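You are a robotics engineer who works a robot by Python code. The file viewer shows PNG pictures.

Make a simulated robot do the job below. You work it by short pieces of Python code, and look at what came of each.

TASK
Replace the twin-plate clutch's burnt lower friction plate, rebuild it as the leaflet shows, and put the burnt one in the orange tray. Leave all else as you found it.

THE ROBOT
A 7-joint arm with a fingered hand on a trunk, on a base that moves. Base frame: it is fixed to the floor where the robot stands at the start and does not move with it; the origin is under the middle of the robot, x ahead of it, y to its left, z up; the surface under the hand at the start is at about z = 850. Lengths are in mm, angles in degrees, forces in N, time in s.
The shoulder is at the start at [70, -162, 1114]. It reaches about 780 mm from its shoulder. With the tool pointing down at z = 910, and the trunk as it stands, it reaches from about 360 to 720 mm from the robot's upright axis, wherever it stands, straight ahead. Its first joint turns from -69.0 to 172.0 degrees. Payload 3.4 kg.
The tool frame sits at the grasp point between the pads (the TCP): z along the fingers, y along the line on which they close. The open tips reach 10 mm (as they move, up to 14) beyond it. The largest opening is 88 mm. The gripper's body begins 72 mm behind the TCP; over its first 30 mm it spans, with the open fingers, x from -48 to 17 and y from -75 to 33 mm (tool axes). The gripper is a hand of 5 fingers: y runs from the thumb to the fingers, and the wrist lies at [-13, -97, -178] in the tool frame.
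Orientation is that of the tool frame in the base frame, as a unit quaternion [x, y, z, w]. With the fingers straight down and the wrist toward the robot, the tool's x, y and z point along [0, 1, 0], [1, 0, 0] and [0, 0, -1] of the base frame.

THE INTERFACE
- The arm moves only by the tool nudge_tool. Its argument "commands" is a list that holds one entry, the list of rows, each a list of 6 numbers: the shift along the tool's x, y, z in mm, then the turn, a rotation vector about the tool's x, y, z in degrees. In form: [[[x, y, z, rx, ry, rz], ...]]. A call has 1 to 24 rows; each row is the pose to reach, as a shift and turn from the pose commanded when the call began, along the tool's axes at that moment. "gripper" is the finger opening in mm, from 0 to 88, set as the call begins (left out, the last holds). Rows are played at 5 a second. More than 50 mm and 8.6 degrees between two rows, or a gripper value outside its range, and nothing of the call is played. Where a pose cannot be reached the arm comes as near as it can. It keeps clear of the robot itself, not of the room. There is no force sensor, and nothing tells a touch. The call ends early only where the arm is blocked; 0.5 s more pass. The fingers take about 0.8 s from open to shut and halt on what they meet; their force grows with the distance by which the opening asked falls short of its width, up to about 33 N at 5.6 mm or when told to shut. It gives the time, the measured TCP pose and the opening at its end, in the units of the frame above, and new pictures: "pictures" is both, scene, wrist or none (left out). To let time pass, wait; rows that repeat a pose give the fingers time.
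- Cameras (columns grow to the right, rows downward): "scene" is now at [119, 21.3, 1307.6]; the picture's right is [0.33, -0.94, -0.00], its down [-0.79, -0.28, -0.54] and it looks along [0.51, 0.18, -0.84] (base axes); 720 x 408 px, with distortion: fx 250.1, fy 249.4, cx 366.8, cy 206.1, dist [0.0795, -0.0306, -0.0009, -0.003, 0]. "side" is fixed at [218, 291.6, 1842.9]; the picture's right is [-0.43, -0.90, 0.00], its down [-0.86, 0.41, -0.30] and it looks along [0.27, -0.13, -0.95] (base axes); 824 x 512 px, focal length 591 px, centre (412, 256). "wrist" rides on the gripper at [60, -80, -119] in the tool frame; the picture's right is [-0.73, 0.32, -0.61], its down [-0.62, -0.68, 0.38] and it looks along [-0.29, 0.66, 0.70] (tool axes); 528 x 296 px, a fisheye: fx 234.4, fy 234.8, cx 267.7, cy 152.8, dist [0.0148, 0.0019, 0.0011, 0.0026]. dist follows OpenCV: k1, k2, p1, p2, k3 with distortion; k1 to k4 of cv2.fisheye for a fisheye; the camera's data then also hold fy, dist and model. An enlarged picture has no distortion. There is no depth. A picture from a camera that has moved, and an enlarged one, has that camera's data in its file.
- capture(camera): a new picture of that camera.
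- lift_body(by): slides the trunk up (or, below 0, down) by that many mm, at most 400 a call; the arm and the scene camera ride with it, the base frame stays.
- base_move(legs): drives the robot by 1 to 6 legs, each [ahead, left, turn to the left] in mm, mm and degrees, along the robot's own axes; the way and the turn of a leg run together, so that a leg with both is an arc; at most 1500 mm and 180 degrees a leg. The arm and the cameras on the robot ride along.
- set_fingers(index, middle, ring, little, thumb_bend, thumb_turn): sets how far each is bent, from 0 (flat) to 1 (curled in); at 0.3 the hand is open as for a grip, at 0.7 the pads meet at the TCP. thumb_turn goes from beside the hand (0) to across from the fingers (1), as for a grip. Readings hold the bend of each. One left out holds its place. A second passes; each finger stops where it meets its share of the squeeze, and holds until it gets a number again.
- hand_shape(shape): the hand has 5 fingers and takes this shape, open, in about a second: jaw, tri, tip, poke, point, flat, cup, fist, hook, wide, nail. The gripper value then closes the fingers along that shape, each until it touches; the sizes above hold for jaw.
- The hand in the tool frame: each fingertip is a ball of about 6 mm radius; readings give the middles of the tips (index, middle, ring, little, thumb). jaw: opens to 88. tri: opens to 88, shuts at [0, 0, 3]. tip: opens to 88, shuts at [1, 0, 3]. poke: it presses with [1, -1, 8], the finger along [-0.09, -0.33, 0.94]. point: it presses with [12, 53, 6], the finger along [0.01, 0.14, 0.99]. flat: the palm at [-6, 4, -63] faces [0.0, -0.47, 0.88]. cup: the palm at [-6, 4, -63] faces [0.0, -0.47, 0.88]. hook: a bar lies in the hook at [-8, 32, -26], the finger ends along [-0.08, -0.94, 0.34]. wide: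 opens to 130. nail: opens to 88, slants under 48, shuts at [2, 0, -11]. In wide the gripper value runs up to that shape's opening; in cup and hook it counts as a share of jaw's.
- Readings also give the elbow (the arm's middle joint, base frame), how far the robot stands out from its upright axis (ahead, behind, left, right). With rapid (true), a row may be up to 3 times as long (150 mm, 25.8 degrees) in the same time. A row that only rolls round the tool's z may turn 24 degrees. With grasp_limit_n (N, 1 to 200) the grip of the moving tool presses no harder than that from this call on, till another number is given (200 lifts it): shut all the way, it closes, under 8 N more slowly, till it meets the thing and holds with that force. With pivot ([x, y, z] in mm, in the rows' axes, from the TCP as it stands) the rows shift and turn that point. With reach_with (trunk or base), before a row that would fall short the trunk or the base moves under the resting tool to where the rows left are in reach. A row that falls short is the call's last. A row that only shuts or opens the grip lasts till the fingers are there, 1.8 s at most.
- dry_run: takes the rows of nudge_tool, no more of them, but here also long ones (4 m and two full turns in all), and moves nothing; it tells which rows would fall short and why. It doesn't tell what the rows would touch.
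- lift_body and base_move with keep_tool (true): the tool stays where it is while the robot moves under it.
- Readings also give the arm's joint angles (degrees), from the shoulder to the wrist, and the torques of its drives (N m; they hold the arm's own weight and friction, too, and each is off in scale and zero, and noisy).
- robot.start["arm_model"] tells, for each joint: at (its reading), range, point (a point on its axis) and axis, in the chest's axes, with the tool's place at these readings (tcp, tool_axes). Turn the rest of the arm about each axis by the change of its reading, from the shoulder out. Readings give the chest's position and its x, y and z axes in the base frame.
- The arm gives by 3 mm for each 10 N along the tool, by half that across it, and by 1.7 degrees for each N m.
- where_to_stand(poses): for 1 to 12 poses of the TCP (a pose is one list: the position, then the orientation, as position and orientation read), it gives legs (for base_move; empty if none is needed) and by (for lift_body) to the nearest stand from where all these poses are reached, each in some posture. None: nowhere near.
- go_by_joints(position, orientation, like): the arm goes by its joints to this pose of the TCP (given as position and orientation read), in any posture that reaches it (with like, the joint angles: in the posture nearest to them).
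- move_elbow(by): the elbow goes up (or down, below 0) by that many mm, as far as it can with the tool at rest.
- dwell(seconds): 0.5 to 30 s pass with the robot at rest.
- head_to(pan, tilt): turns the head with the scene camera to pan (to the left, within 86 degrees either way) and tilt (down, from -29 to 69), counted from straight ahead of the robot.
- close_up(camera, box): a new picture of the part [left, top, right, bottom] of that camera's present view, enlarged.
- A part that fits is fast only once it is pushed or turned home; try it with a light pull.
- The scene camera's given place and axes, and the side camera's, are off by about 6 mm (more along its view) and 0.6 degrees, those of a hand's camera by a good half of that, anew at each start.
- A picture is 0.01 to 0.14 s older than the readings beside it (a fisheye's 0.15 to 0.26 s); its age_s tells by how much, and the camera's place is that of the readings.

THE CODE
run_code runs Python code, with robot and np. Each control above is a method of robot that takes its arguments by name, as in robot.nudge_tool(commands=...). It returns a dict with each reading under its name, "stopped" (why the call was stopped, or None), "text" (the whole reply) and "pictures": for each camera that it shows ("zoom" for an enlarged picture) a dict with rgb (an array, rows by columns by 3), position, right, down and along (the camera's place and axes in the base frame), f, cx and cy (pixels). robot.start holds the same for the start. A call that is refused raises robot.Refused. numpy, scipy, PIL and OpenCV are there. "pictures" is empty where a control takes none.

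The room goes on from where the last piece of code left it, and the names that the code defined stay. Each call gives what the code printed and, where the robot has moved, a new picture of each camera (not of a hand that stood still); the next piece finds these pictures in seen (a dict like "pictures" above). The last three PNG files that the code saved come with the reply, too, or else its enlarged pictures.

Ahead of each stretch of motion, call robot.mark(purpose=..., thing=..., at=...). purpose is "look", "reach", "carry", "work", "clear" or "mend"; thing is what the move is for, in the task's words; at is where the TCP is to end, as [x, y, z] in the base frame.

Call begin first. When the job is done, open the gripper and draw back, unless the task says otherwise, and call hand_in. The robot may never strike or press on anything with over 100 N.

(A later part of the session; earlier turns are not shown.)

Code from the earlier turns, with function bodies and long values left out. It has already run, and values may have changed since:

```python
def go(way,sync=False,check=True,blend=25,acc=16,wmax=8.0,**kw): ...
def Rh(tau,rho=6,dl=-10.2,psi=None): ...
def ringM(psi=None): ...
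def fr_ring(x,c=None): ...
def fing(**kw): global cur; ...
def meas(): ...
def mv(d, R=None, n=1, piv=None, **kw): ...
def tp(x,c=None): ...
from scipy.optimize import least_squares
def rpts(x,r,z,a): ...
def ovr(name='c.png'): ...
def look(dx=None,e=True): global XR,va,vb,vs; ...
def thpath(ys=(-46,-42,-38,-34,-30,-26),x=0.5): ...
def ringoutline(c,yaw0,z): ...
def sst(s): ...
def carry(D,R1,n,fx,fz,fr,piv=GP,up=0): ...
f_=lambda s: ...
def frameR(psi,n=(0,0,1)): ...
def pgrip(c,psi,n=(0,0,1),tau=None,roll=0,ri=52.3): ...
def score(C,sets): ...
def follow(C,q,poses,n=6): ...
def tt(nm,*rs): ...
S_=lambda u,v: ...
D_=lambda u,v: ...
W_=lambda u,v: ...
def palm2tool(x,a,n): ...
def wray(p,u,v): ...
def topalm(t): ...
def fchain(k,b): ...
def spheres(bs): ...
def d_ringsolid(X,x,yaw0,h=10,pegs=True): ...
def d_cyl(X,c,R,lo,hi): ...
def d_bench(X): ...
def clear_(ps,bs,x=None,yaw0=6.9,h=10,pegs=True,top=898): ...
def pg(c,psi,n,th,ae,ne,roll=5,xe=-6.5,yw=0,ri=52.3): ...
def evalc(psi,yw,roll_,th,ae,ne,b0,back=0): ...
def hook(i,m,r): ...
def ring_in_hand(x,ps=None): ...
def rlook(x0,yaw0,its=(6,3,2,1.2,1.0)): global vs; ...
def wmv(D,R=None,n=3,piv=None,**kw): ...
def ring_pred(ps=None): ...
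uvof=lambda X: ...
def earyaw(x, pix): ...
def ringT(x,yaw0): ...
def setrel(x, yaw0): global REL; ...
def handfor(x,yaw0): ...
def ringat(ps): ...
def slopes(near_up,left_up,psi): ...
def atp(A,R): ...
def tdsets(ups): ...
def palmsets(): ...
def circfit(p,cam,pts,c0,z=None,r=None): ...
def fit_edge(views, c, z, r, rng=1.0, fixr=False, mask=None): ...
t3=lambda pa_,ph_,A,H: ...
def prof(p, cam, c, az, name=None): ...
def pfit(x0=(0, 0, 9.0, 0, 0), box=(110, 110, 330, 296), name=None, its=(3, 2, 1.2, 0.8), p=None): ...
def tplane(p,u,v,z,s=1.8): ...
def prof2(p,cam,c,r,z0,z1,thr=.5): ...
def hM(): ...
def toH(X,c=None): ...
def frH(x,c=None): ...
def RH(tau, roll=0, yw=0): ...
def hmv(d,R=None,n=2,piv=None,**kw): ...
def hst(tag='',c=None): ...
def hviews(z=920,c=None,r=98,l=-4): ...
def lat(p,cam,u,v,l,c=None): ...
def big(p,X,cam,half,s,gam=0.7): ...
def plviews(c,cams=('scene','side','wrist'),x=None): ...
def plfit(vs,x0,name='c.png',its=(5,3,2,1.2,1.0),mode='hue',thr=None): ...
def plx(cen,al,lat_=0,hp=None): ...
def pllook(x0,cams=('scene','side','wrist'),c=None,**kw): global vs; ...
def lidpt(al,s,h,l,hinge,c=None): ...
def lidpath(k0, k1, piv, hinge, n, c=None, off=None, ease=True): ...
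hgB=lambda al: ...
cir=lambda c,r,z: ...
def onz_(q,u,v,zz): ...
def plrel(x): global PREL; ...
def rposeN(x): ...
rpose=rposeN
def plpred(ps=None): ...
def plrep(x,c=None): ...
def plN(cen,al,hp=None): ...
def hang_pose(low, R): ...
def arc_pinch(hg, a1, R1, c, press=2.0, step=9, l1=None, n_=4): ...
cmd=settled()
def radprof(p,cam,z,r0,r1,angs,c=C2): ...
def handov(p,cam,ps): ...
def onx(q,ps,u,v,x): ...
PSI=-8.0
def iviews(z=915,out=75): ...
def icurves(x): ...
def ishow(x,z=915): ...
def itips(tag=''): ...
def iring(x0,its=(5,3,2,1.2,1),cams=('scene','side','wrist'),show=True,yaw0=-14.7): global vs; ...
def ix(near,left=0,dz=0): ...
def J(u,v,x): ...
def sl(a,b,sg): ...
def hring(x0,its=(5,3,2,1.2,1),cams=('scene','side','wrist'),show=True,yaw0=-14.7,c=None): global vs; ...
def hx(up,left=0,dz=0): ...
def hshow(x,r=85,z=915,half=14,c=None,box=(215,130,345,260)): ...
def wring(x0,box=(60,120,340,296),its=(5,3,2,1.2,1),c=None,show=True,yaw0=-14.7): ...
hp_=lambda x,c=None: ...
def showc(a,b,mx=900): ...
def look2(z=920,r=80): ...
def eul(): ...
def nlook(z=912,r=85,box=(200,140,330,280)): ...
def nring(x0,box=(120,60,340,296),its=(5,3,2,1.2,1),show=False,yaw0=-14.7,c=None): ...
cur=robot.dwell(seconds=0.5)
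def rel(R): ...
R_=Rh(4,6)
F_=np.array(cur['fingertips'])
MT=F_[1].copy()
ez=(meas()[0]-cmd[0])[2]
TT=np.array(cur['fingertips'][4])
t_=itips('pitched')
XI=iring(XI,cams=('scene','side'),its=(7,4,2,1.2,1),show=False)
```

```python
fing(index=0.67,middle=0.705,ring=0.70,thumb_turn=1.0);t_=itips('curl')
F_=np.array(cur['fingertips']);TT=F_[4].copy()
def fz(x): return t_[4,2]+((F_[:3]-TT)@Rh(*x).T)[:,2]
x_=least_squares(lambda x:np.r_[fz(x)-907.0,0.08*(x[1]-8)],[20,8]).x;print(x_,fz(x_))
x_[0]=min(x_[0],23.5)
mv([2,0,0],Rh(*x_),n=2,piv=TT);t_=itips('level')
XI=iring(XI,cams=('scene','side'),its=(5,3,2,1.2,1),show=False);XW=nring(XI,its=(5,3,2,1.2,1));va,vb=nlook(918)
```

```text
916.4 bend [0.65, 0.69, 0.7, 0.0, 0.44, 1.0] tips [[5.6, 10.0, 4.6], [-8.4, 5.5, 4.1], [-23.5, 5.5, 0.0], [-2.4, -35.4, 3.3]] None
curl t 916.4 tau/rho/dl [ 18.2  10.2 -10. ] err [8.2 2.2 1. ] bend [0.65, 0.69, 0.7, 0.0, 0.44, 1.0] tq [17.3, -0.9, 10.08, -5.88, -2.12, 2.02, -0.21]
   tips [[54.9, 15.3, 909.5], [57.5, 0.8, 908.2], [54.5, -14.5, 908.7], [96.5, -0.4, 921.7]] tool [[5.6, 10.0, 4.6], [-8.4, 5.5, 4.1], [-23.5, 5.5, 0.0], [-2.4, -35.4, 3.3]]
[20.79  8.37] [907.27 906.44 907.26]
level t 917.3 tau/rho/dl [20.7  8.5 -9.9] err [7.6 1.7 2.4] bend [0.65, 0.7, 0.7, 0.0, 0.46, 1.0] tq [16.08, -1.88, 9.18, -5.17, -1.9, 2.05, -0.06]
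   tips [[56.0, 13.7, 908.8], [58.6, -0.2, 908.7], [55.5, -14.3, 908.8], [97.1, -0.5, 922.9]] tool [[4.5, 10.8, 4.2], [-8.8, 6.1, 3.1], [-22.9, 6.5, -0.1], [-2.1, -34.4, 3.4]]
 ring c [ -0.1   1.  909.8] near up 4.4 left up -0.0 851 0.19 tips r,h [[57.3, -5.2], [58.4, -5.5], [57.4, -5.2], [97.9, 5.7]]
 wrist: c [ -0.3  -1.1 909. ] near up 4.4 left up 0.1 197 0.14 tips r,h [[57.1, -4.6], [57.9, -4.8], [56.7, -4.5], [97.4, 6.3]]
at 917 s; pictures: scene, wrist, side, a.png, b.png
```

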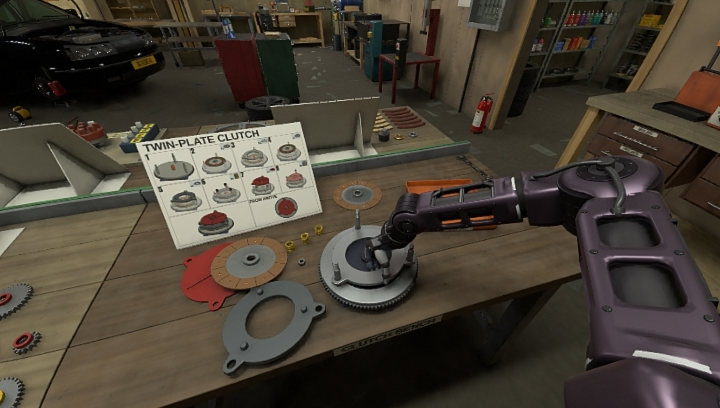

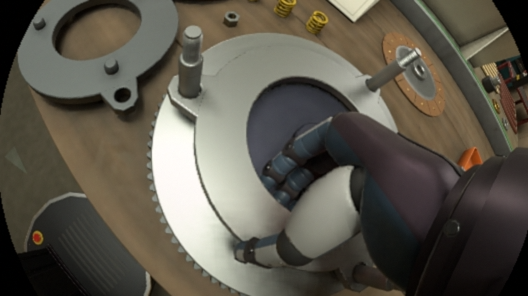

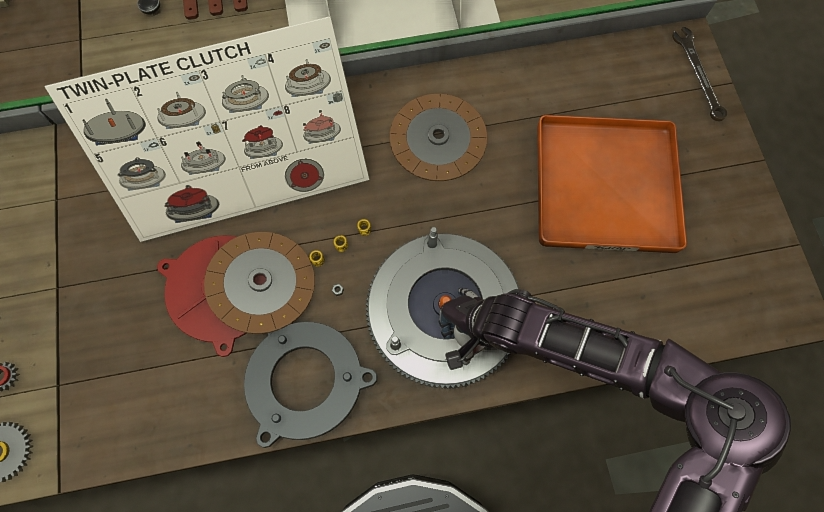

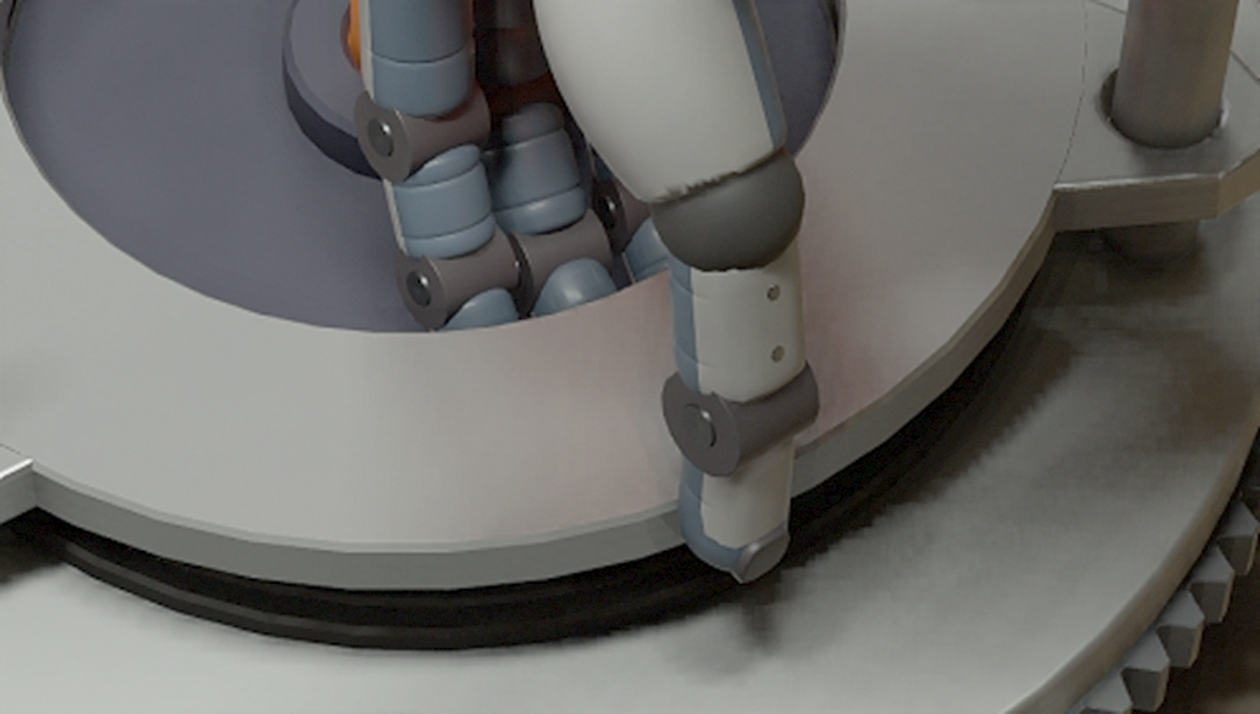

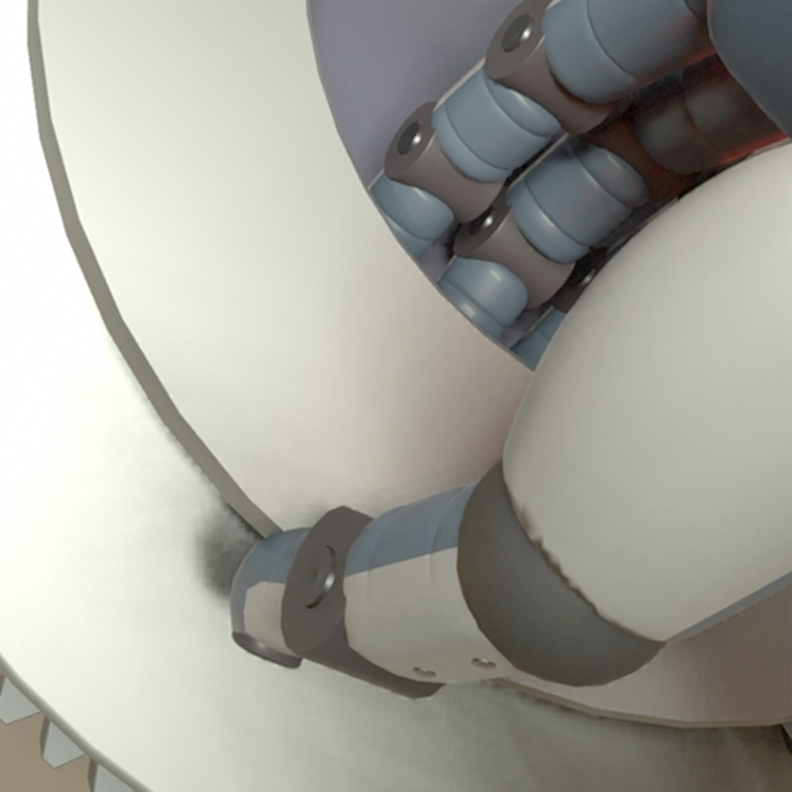

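```python
mv([19,0,-3],n=4);t_=itips('anchored')
XI=iring(XI,cams=('scene','side'),its=(5,3,2,1.2,1),show=False);XW=nring(XI,its=(5,3,2,1.2,1));va,vb=nlook(918)
```

```text
anchored t 918.6 tau/rho/dl [ 20.2   8.5 -10.1] err [-3.8  0.9  5. ] bend [0.6, 0.67, 0.68, 0.0, 0.55, 1.0] tq [7.58, -1.67, 3.26, 1.42, 0.9, -0.34, -0.14]
   tips [[59.1, 15.1, 906.4], [65.1, -1.3, 907.1], [62.4, -13.6, 907.3], [97.5, -0.2, 919.6]] tool [[5.6, 16.0, 4.9], [-9.5, 7.4, 3.8], [-21.8, 7.7, 0.9], [-2.3, -26.6, 3.5]]
 ring c [  0.2   1.  909.8] near up 4.3 left up -0.4 838 0.16 tips r,h [[60.2, -7.7], [64.5, -7.5], [63.5, -7.2], [97.8, 2.6]]
 wrist: c [  0.7  -1.4 909.5] near up 4.3 left up -0.1 193 0.17 tips r,h [[59.3, -6.6], [63.2, -6.4], [61.9, -6.0], [96.5, 3.5]]
at 919 s; pictures: scene, wrist, side, a.png, b.png
```

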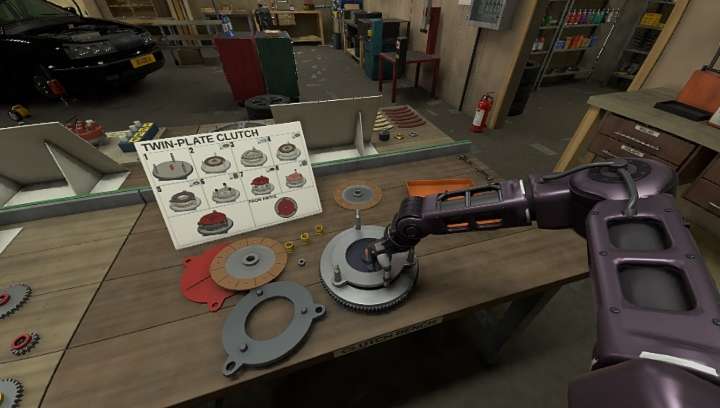

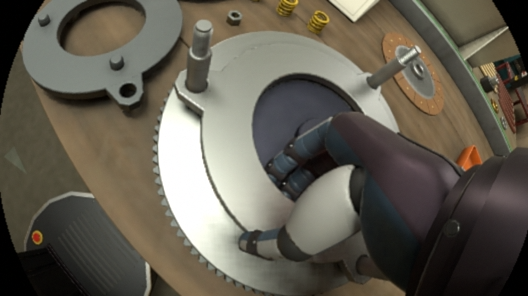

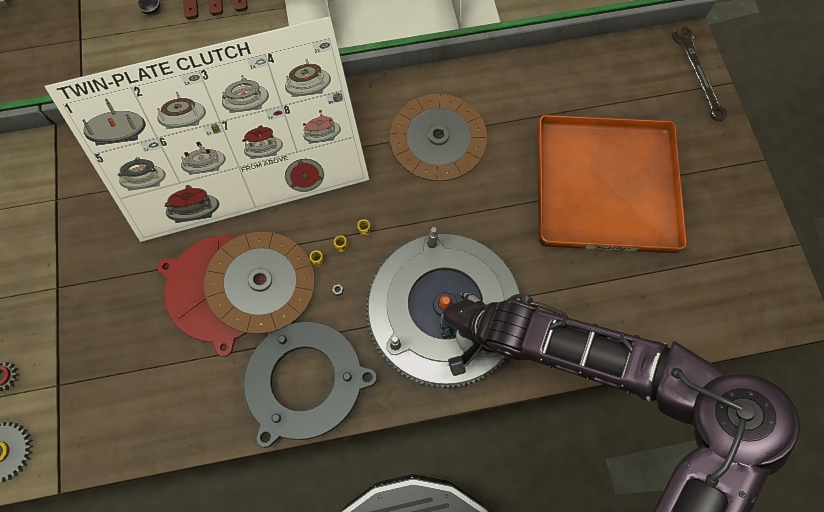

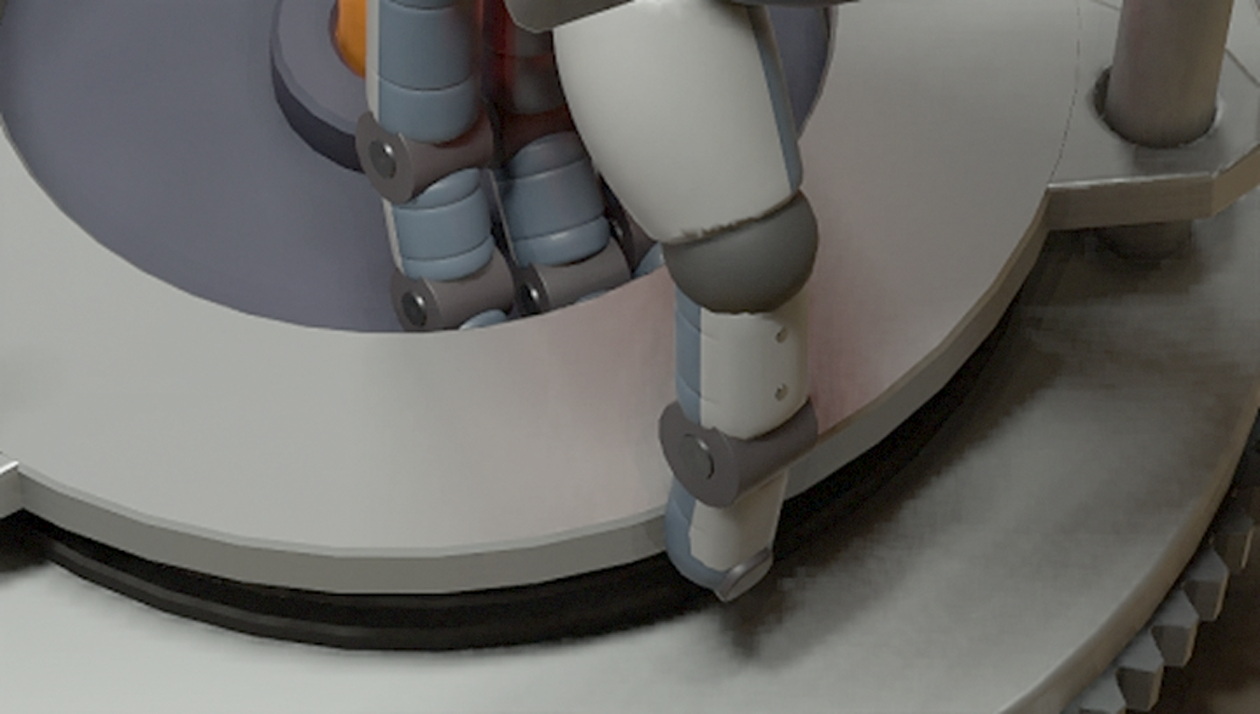

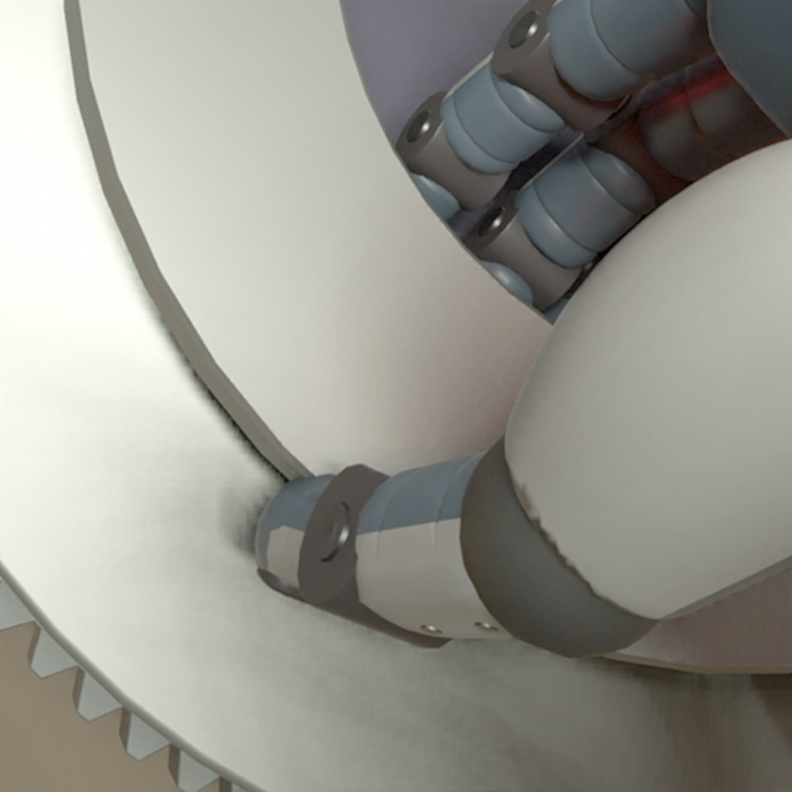

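```python
mv([4,0,0],n=2);t_=itips('pull')
fing(thumb_bend=0.0,thumb_turn=1.0)
t_=itips('thumb open')
XI=iring(XI,cams=('scene','side'),its=(7,5,3,2,1.2,1),show=False);XW=nring(XI,its=(5,3,2,1.2,1));va,vb=nlook(918)
```

```text
pull t 919.5 tau/rho/dl [ 20.    8.7 -10.1] err [-5.3  1.5  5.5] bend [0.57, 0.66, 0.66, 0.0, 0.57, 1.0] tq [5.74, -2.21, 1.62, 2.84, 1.25, -0.82, -0.16]
   tips [[59.6, 16.5, 905.9], [67.5, -0.7, 906.3], [62.9, -13.4, 905.2], [97.3, 2.0, 919.9]] tool [[6.0, 18.3, 5.4], [-9.8, 7.8, 5.0], [-22.9, 10.3, 2.6], [-1.0, -23.8, 2.9]]
920.5 bend [0.57, 0.65, 0.65, 0.0, 0.0, 1.0] tips [[5.8, 17.8, 5.4], [-9.6, 9.7, 5.9], [-23.0, 11.4, 2.4], [2.5, -65.2, -5.3]] None
thumb open t 920.5 tau/rho/dl [ 20.2   8.6 -10. ] err [-5.1  1.1  6.3] bend [0.57, 0.65, 0.65, 0.0, 0.0, 1.0] tq [5.77, -2.62, 1.49, 2.26, 1.11, -0.8, -0.12]
   tips [[60.3, 15.8, 906.7], [66.3, -0.5, 905.7], [62.0, -13.8, 905.8], [133.8, -3.3, 942.1]] tool [[5.8, 17.8, 5.4], [-9.6, 9.7, 5.9], [-23.0, 11.4, 2.4], [2.5, -65.2, -5.3]]
 ring c [  0.6   1.1 910.1] near up 4.6 left up -0.2 813 0.17 tips r,h [[61.1, -8.1], [65.2, -9.6], [62.7, -9.3], [135.4, 21.3]]
 wrist: c [  1.5  -0.8 910.7] near up 5.6 left up 0.5 197 0.22 tips r,h [[60.2, -8.5], [63.8, -9.9], [61.0, -9.3], [134.5, 19.8]]
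at 921 s; pictures: scene, wrist, side, a.png, b.png
```

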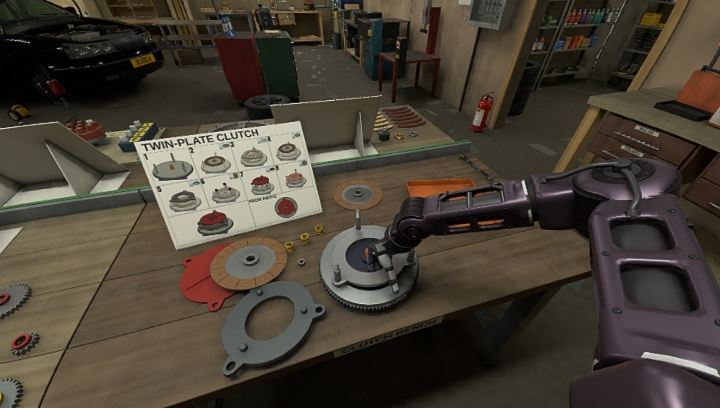

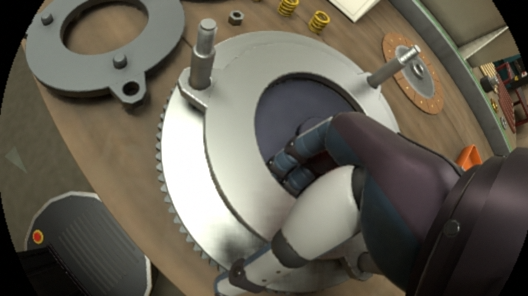

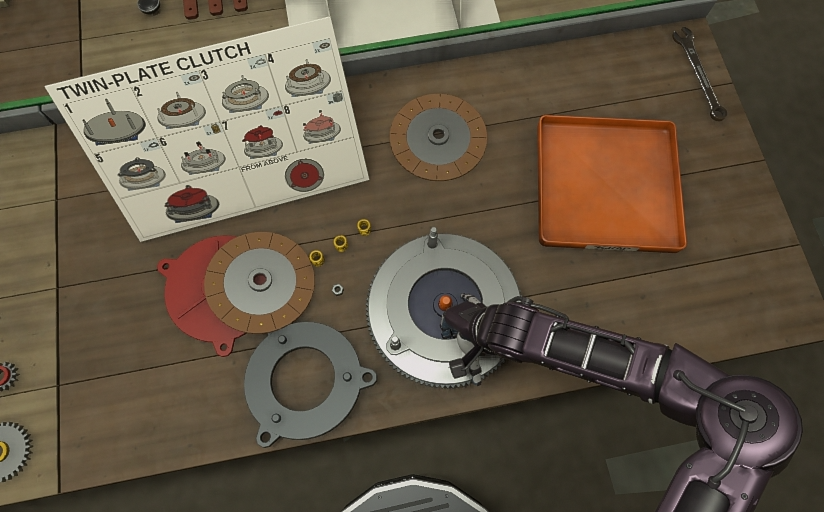

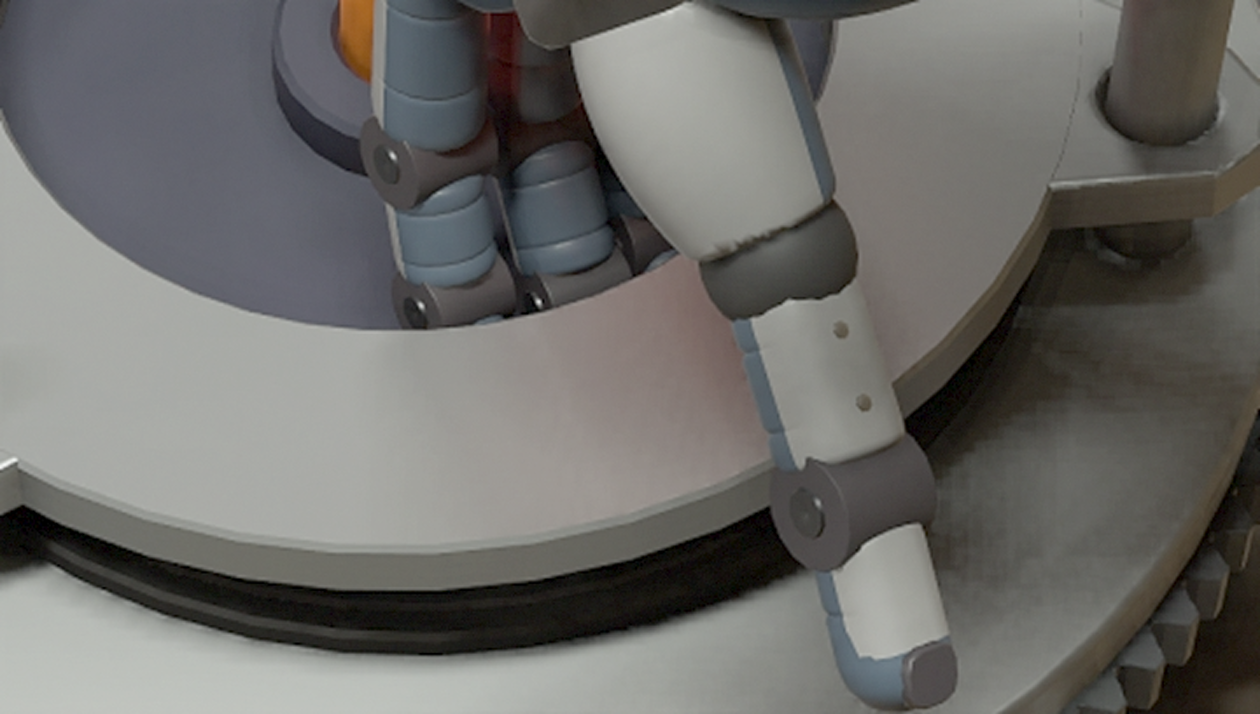

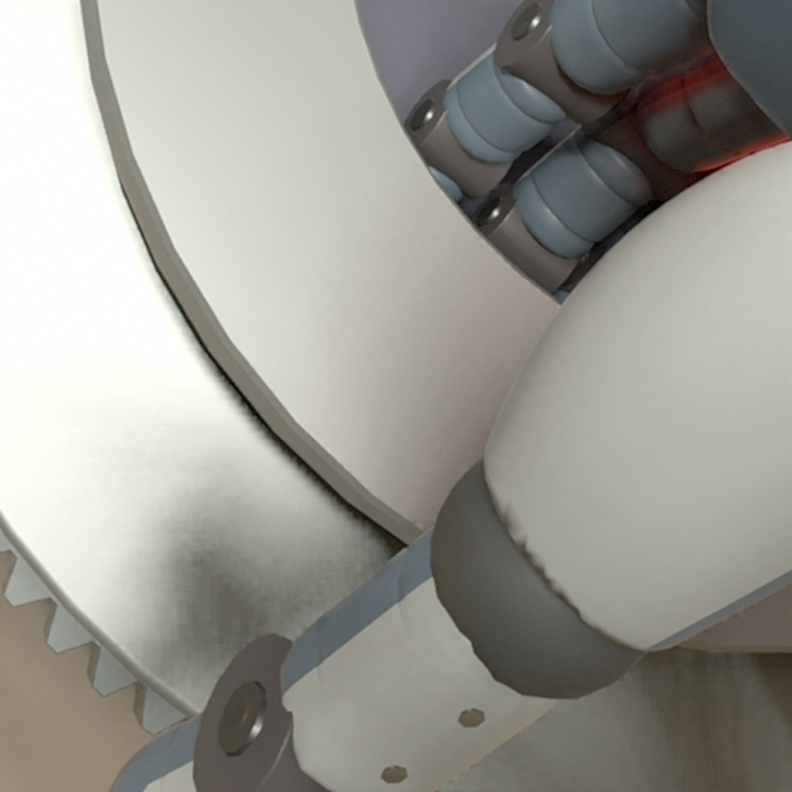

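```python
from scipy.interpolate import interp1d
mid_=interp1d([.6,.7,.735,.77,.8,.83,.86],np.array([[-9,17,4.],[-9,8,1.5],[-8.5,1.5,-3],[-8,-4,-8.3],[-7.5,-6.8,-13.7],[-7,-9.3,-19],[-7,-11,-24.5]]).T)
def hookto(bm,tau,rho,r=65.5,z=909.3,off=(2.5,0,-1),n=3,dl=-10.2,left=-0.5,**kw):
    R=Rh(tau,rho,dl);M_=mid_(bm);P=fr_ring(np.array([r,left,z])+off)
    return mv(ringM().T@(P-(cmd[0]+cmd[1]@M_)),R,n=n,piv=M_,**kw)
robot.mark(purpose='work',thing='intermediate ring: hook the fingers under its inner edge',at=[float(x) for x in fr_ring([58,0,897])])
fing(index=0.715,middle=0.735,ring=0.735,thumb_turn=1.0);t_=itips('curl1')
hookto(.735,19,8.5);t_=itips('follow1')
XI=iring(XI,cams=('scene','side'),its=(7,5,3,2,1.2,1),show=False);XW=nring(XI,its=(5,3,2,1.2,1));va,vb=nlook(918)
```

```text
921.8 bend [0.58, 0.7, 0.7, 0.0, 0.0, 1.0] tips [[5.2, 17.6, 3.6], [-7.9, 6.3, 3.0], [-23.0, 6.1, -0.2], [1.4, -65.6, -7.3]] None
curl1 t 921.8 tau/rho/dl [ 20.1   8.7 -10.2] err [-6.1  0.8  4.9] bend [0.58, 0.7, 0.7, 0.0, 0.0, 1.0] tq [5.85, -1.78, 1.84, 3.01, 1.16, -1.03, -0.05]
   tips [[58.8, 14.7, 907.0], [67.7, -0.2, 908.4], [65.0, -15.4, 908.4], [132.3, -5.3, 942.4]] tool [[5.2, 17.6, 3.6], [-7.9, 6.3, 3.0], [-23.0, 6.1, -0.2], [1.4, -65.6, -7.3]]
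follow1 t 923.0 tau/rho/dl [ 18.6   8.4 -10. ] err [-1.6 -0.   4.7] bend [0.64, 0.72, 0.72, 0.0, 0.0, 1.0] tq [8.43, -2.53, 4.21, 0.96, 0.6, 0.07, -0.14]
   tips [[59.4, 15.4, 906.7], [67.2, 1.4, 910.6], [65.3, -16.1, 910.0], [129.4, -3.0, 938.4]] tool [[5.0, 12.7, 3.0], [-7.0, 1.8, -0.2], [-24.4, 0.8, -2.8], [1.4, -65.6, -7.3]]
 ring c [  0.5   0.8 911.5] near up 5.4 left up -0.4 834 0.18 tips r,h [[60.0, -10.2], [66.3, -7.2], [66.5, -7.7], [131.0, 14.6]]
 wrist: c [  0.3  -0.4 912.1] near up 5.9 left up -0.2 190 0.15 tips r,h [[59.3, -9.9], [65.3, -6.9], [65.1, -7.4], [130.1, 14.3]]
at 923 s; pictures: scene, wrist, side, a.png, b.png
```

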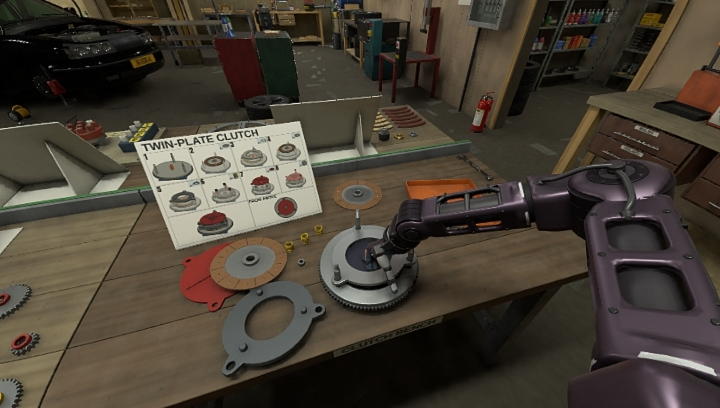

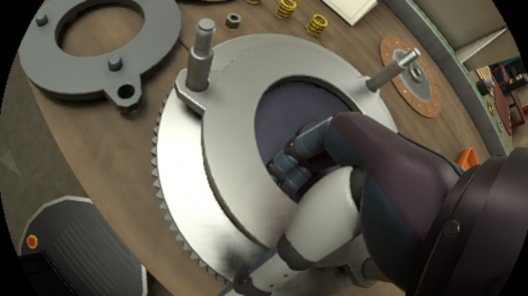

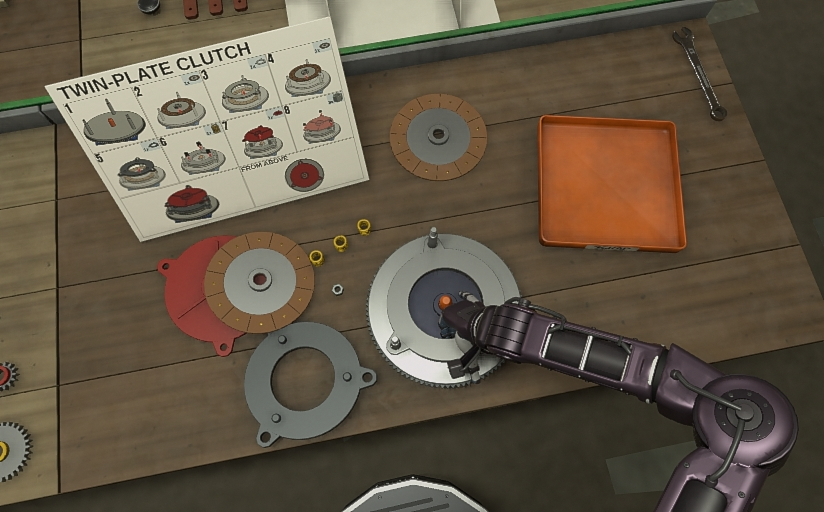

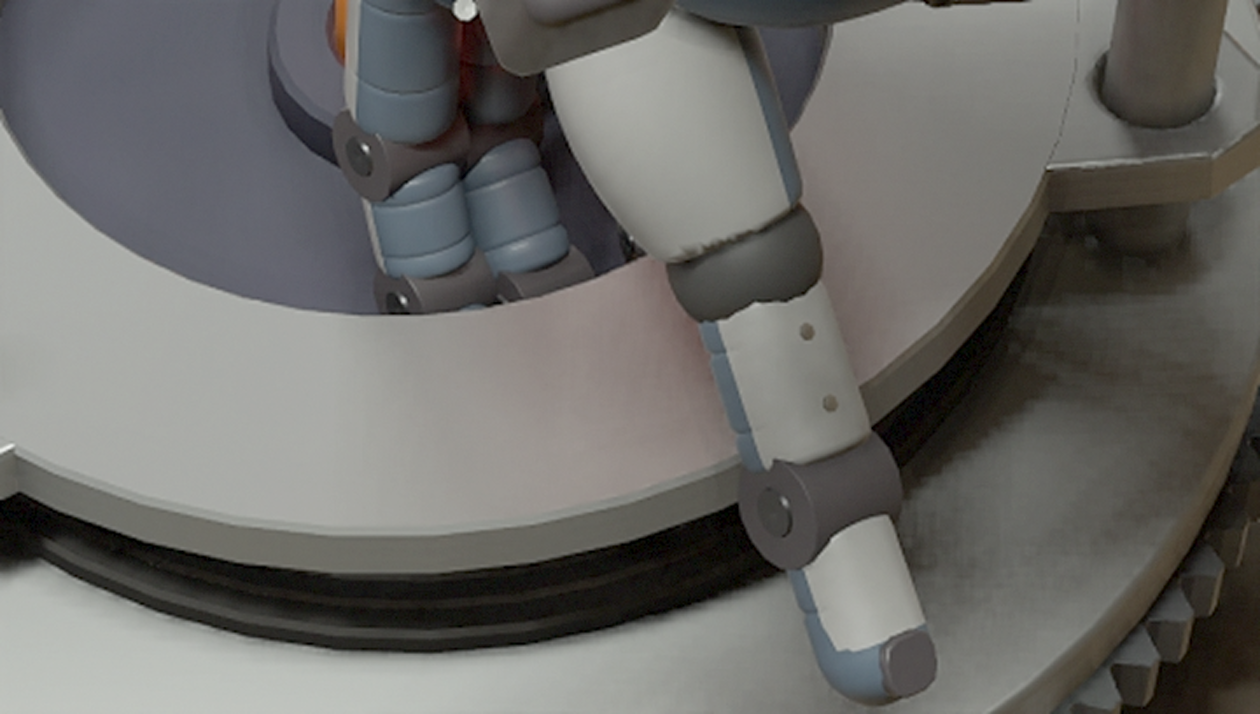

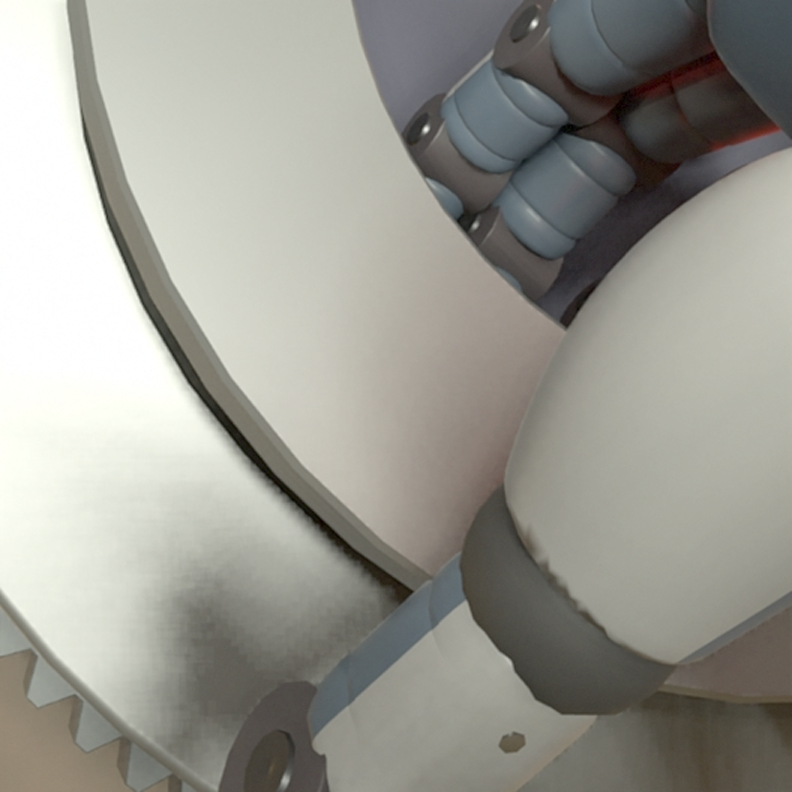

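```python
mv([-1,0,2.5],Rh(19,10.5),n=2,piv=[-7,2,0])
fing(index=0.76,middle=0.77,ring=0.765,thumb_turn=1.0);t_=itips('curl2')
hookto(.77,13,9.5,z=910.5,off=(2,0,0));t_=itips('follow2')
XI=iring(XI,cams=('scene','side'),its=(7,5,3,2,1.2,1),show=False);XW=nring(XI,its=(5,3,2,1.2,1));va,vb=nlook(918)
```

```text
925.3 bend [0.73, 0.77, 0.76, 0.0, 0.0, 1.0] tips [[6.5, 3.3, -1.2], [-8.1, -4.2, -7.1], [-21.4, -5.3, -10.3], [1.4, -65.6, -7.3]] None
curl2 t 925.3 tau/rho/dl [ 19.4  10.6 -10.1] err [-0.4 -0.4 -2. ] bend [0.73, 0.77, 0.76, 0.0, 0.0, 1.0] tq [14.49, -1.26, 8.27, 1.51, 0.64, 0.52, 0.01]
   tips [[67.1, 14.2, 909.9], [70.7, -2.3, 914.3], [69.3, -16.0, 914.5], [129.3, -3.7, 934.9]] tool [[6.5, 3.3, -1.2], [-8.1, -4.2, -7.1], [-21.4, -5.3, -10.3], [1.4, -65.6, -7.3]]
follow2 t 926.4 tau/rho/dl [ 13.1   9.6 -10.4] err [ 0.7 -1.1  0.7] bend [0.74, 0.78, 0.76, 0.0, 0.0, 1.0] tq [11.54, -1.01, 6.9, 1.59, 0.23, 0.67, 0.08]
   tips [[67.7, 11.6, 908.0], [71.3, -2.2, 912.8], [65.6, -15.5, 909.0], [129.1, -3.3, 924.1]] tool [[4.1, -0.6, -3.1], [-7.8, -7.5, -9.2], [-22.3, -3.6, -9.0], [1.4, -65.6, -7.3]]
 ring c [  0.5   0.9 911.6] near up 5.4 left up -0.3 841 0.2 tips r,h [[67.4, -9.8], [70.7, -5.4], [66.6, -8.8], [129.3, 0.4]]
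 wrist: c [  0.2  -0.9 910.9] near up 5.7 left up 0.2 202 0.13 tips r,h [[67.2, -9.4], [70.1, -5.0], [65.7, -8.2], [128.7, 0.5]]
at 926 s; pictures: scene, wrist, side, a.png, b.png
```

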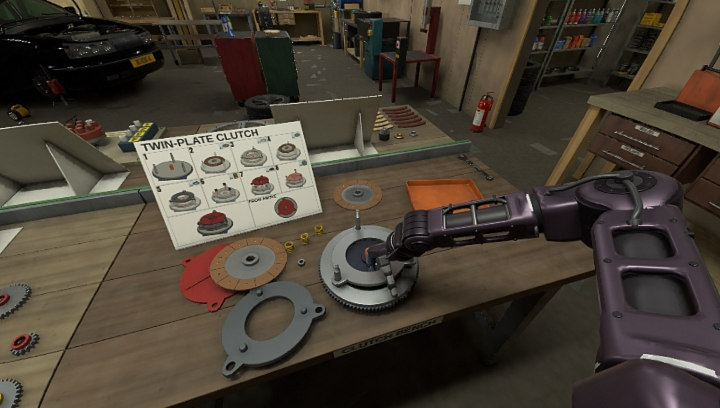

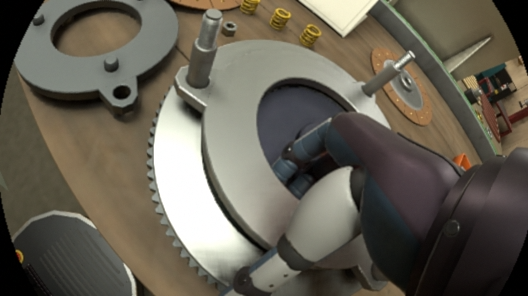

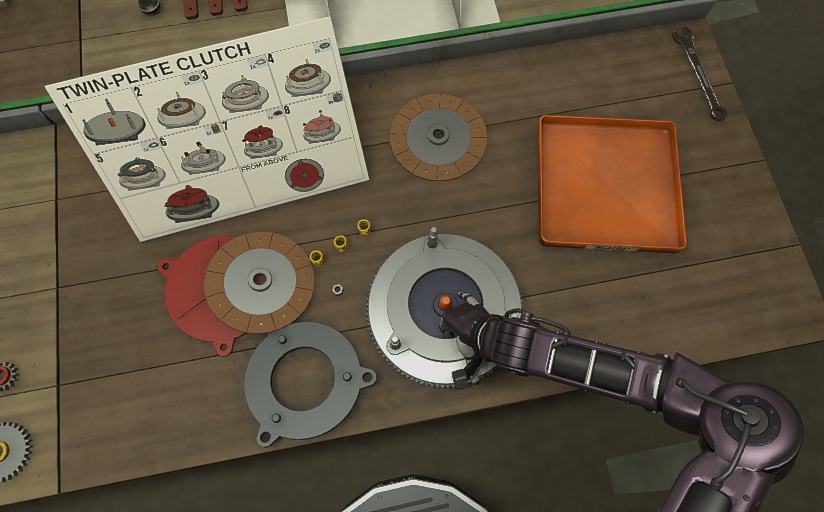

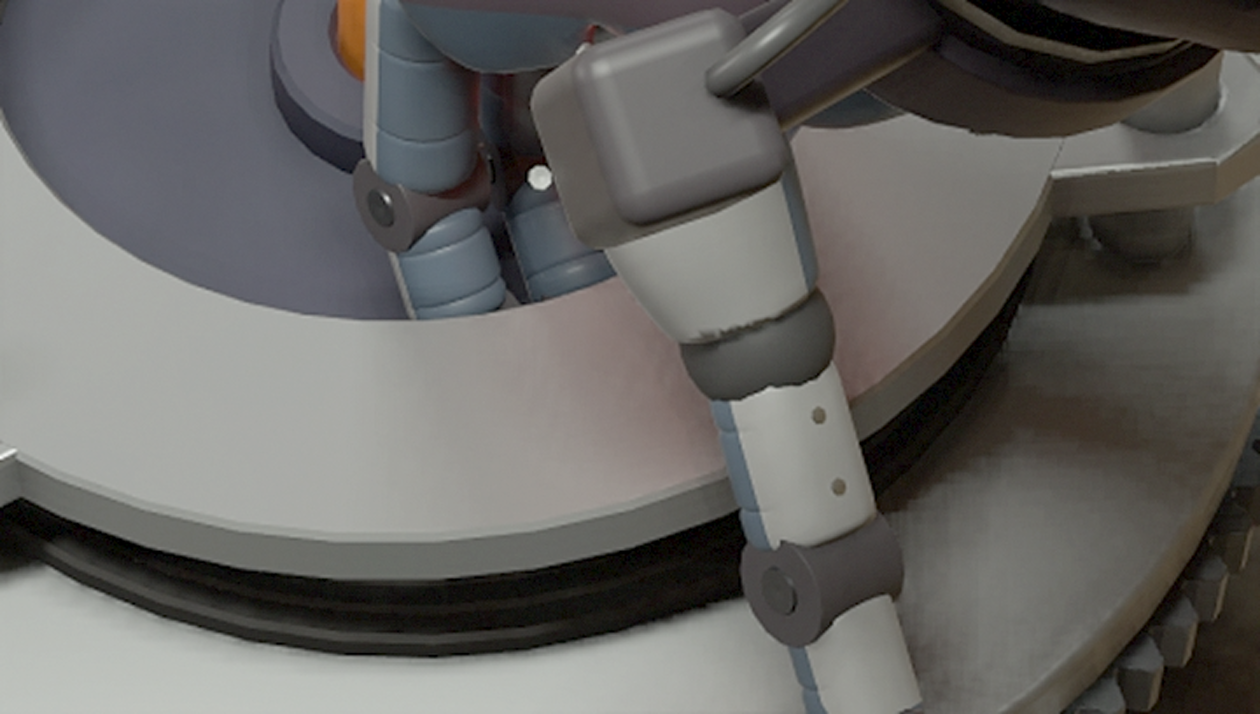

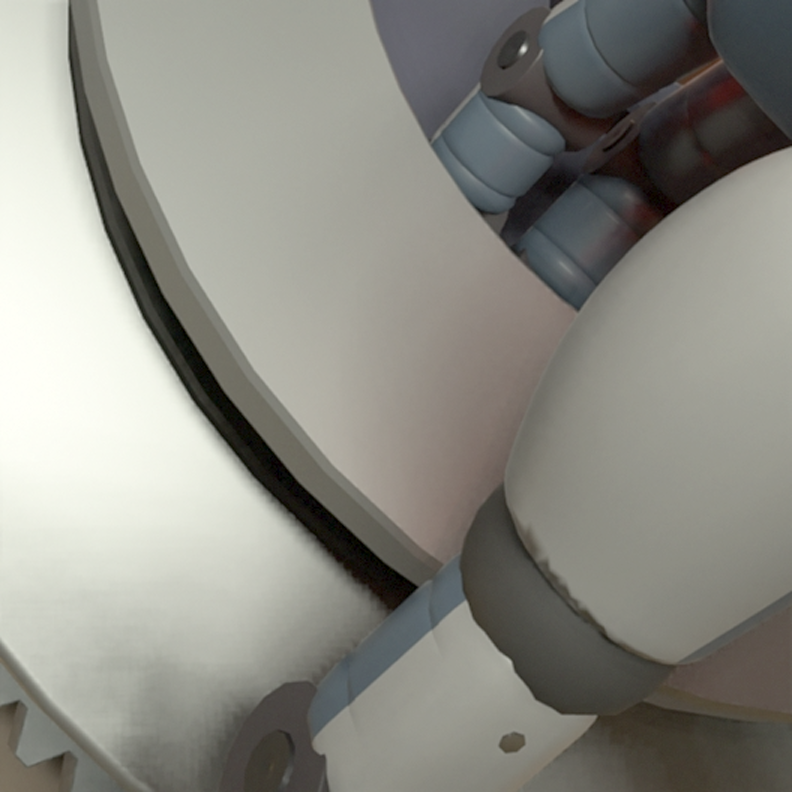

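```python
fing(index=0.795,middle=0.795,ring=0.795,thumb_turn=1.0);t_=itips('curl3')
hookto(.795,8,9.0,r=63.0,z=911,off=(-1,0,0),n=4,left=0.5);t_=itips('follow3')
XI=iring(XI,cams=('scene','side'),its=(7,5,3,2,1.2,1),show=False);XW=nring(XI,its=(5,3,2,1.2,1));va,vb=nlook(918,box=(190,165,320,296))
def sect(x,c=None):
    pm,Rm=meas();a=np.radians(PSI+180+np.linspace(-25,25,201));out=[]
    for r,h,x0 in((95,7.6,6),(60,0,5),(60,0,-8),(60,0,-22)):
        X=(rpts(x,r,h,a)-pm)@Rm;j=np.abs(X[:,0]-x0).argmin();out.append(X[j].round(1).tolist())
    cc,R=rpose(x);print(' corner/edges in tool',out,'centre',((cc-pm)@Rm).round(1),'normal',(R[:,2]@Rm).round(3))
sect(XI)
```

```text
927.8 bend [0.76, 0.8, 0.79, 0.0, 0.0, 1.0] tips [[4.5, -5.1, -6.5], [-8.3, -8.7, -11.8], [-21.4, -8.5, -15.4], [1.4, -65.6, -7.3]] None
curl3 t 927.8 tau/rho/dl [ 13.3   9.8 -10.5] err [-0.1  0.3 -1.5] bend [0.76, 0.8, 0.79, 0.0, 0.0, 1.0] tq [12.9, -1.1, 7.67, 1.99, 0.5, 0.68, -0.09]
   tips [[70.6, 12.0, 909.9], [71.0, -1.9, 913.1], [68.2, -15.2, 913.8], [128.3, -2.0, 921.9]] tool [[4.5, -5.1, -6.5], [-8.3, -8.7, -11.8], [-21.4, -8.5, -15.4], [1.4, -65.6, -7.3]]
follow3 t 929.4 tau/rho/dl [  7.9   8.9 -10.2] err [ 0.1 -0.3 -0.4] bend [0.79, 0.78, 0.79, 0.0, 0.0, 1.0] tq [12.58, -0.55, 7.74, 1.09, -0.15, 0.88, 0.11]
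   tips [[67.0, 11.4, 910.5], [60.5, 0.3, 908.9], [62.3, -13.5, 910.5], [122.2, -0.6, 913.2]] tool [[4.0, -9.2, -10.3], [-8.1, -4.6, -11.3], [-20.9, -8.9, -14.8], [1.4, -65.6, -7.3]]
 ring c [  0.6   0.9 911.6] near up 5.3 left up 1.8 853 0.18 tips r,h [[66.9, -7.5], [59.4, -8.2], [63.0, -6.3], [121.3, -9.6]]
 wrist: c [  1.3  -0.6 911. ] near up 5.3 left up 1.9 213 0.1 tips r,h [[66.5, -7.0], [58.8, -7.6], [62.0, -5.7], [120.6, -9.0]]
 corner/edges in tool [[6.0, -38.8, -24.6], [5.1, -2.0, -17.9], [-8.0, -5.5, -19.6], [-21.9, -5.9, -21.4]] centre [-16.3  53.9 -22. ] normal [ 0.13 -0.02 -0.99]
at 929 s; pictures: scene, wrist, side, a.png, b.png
```

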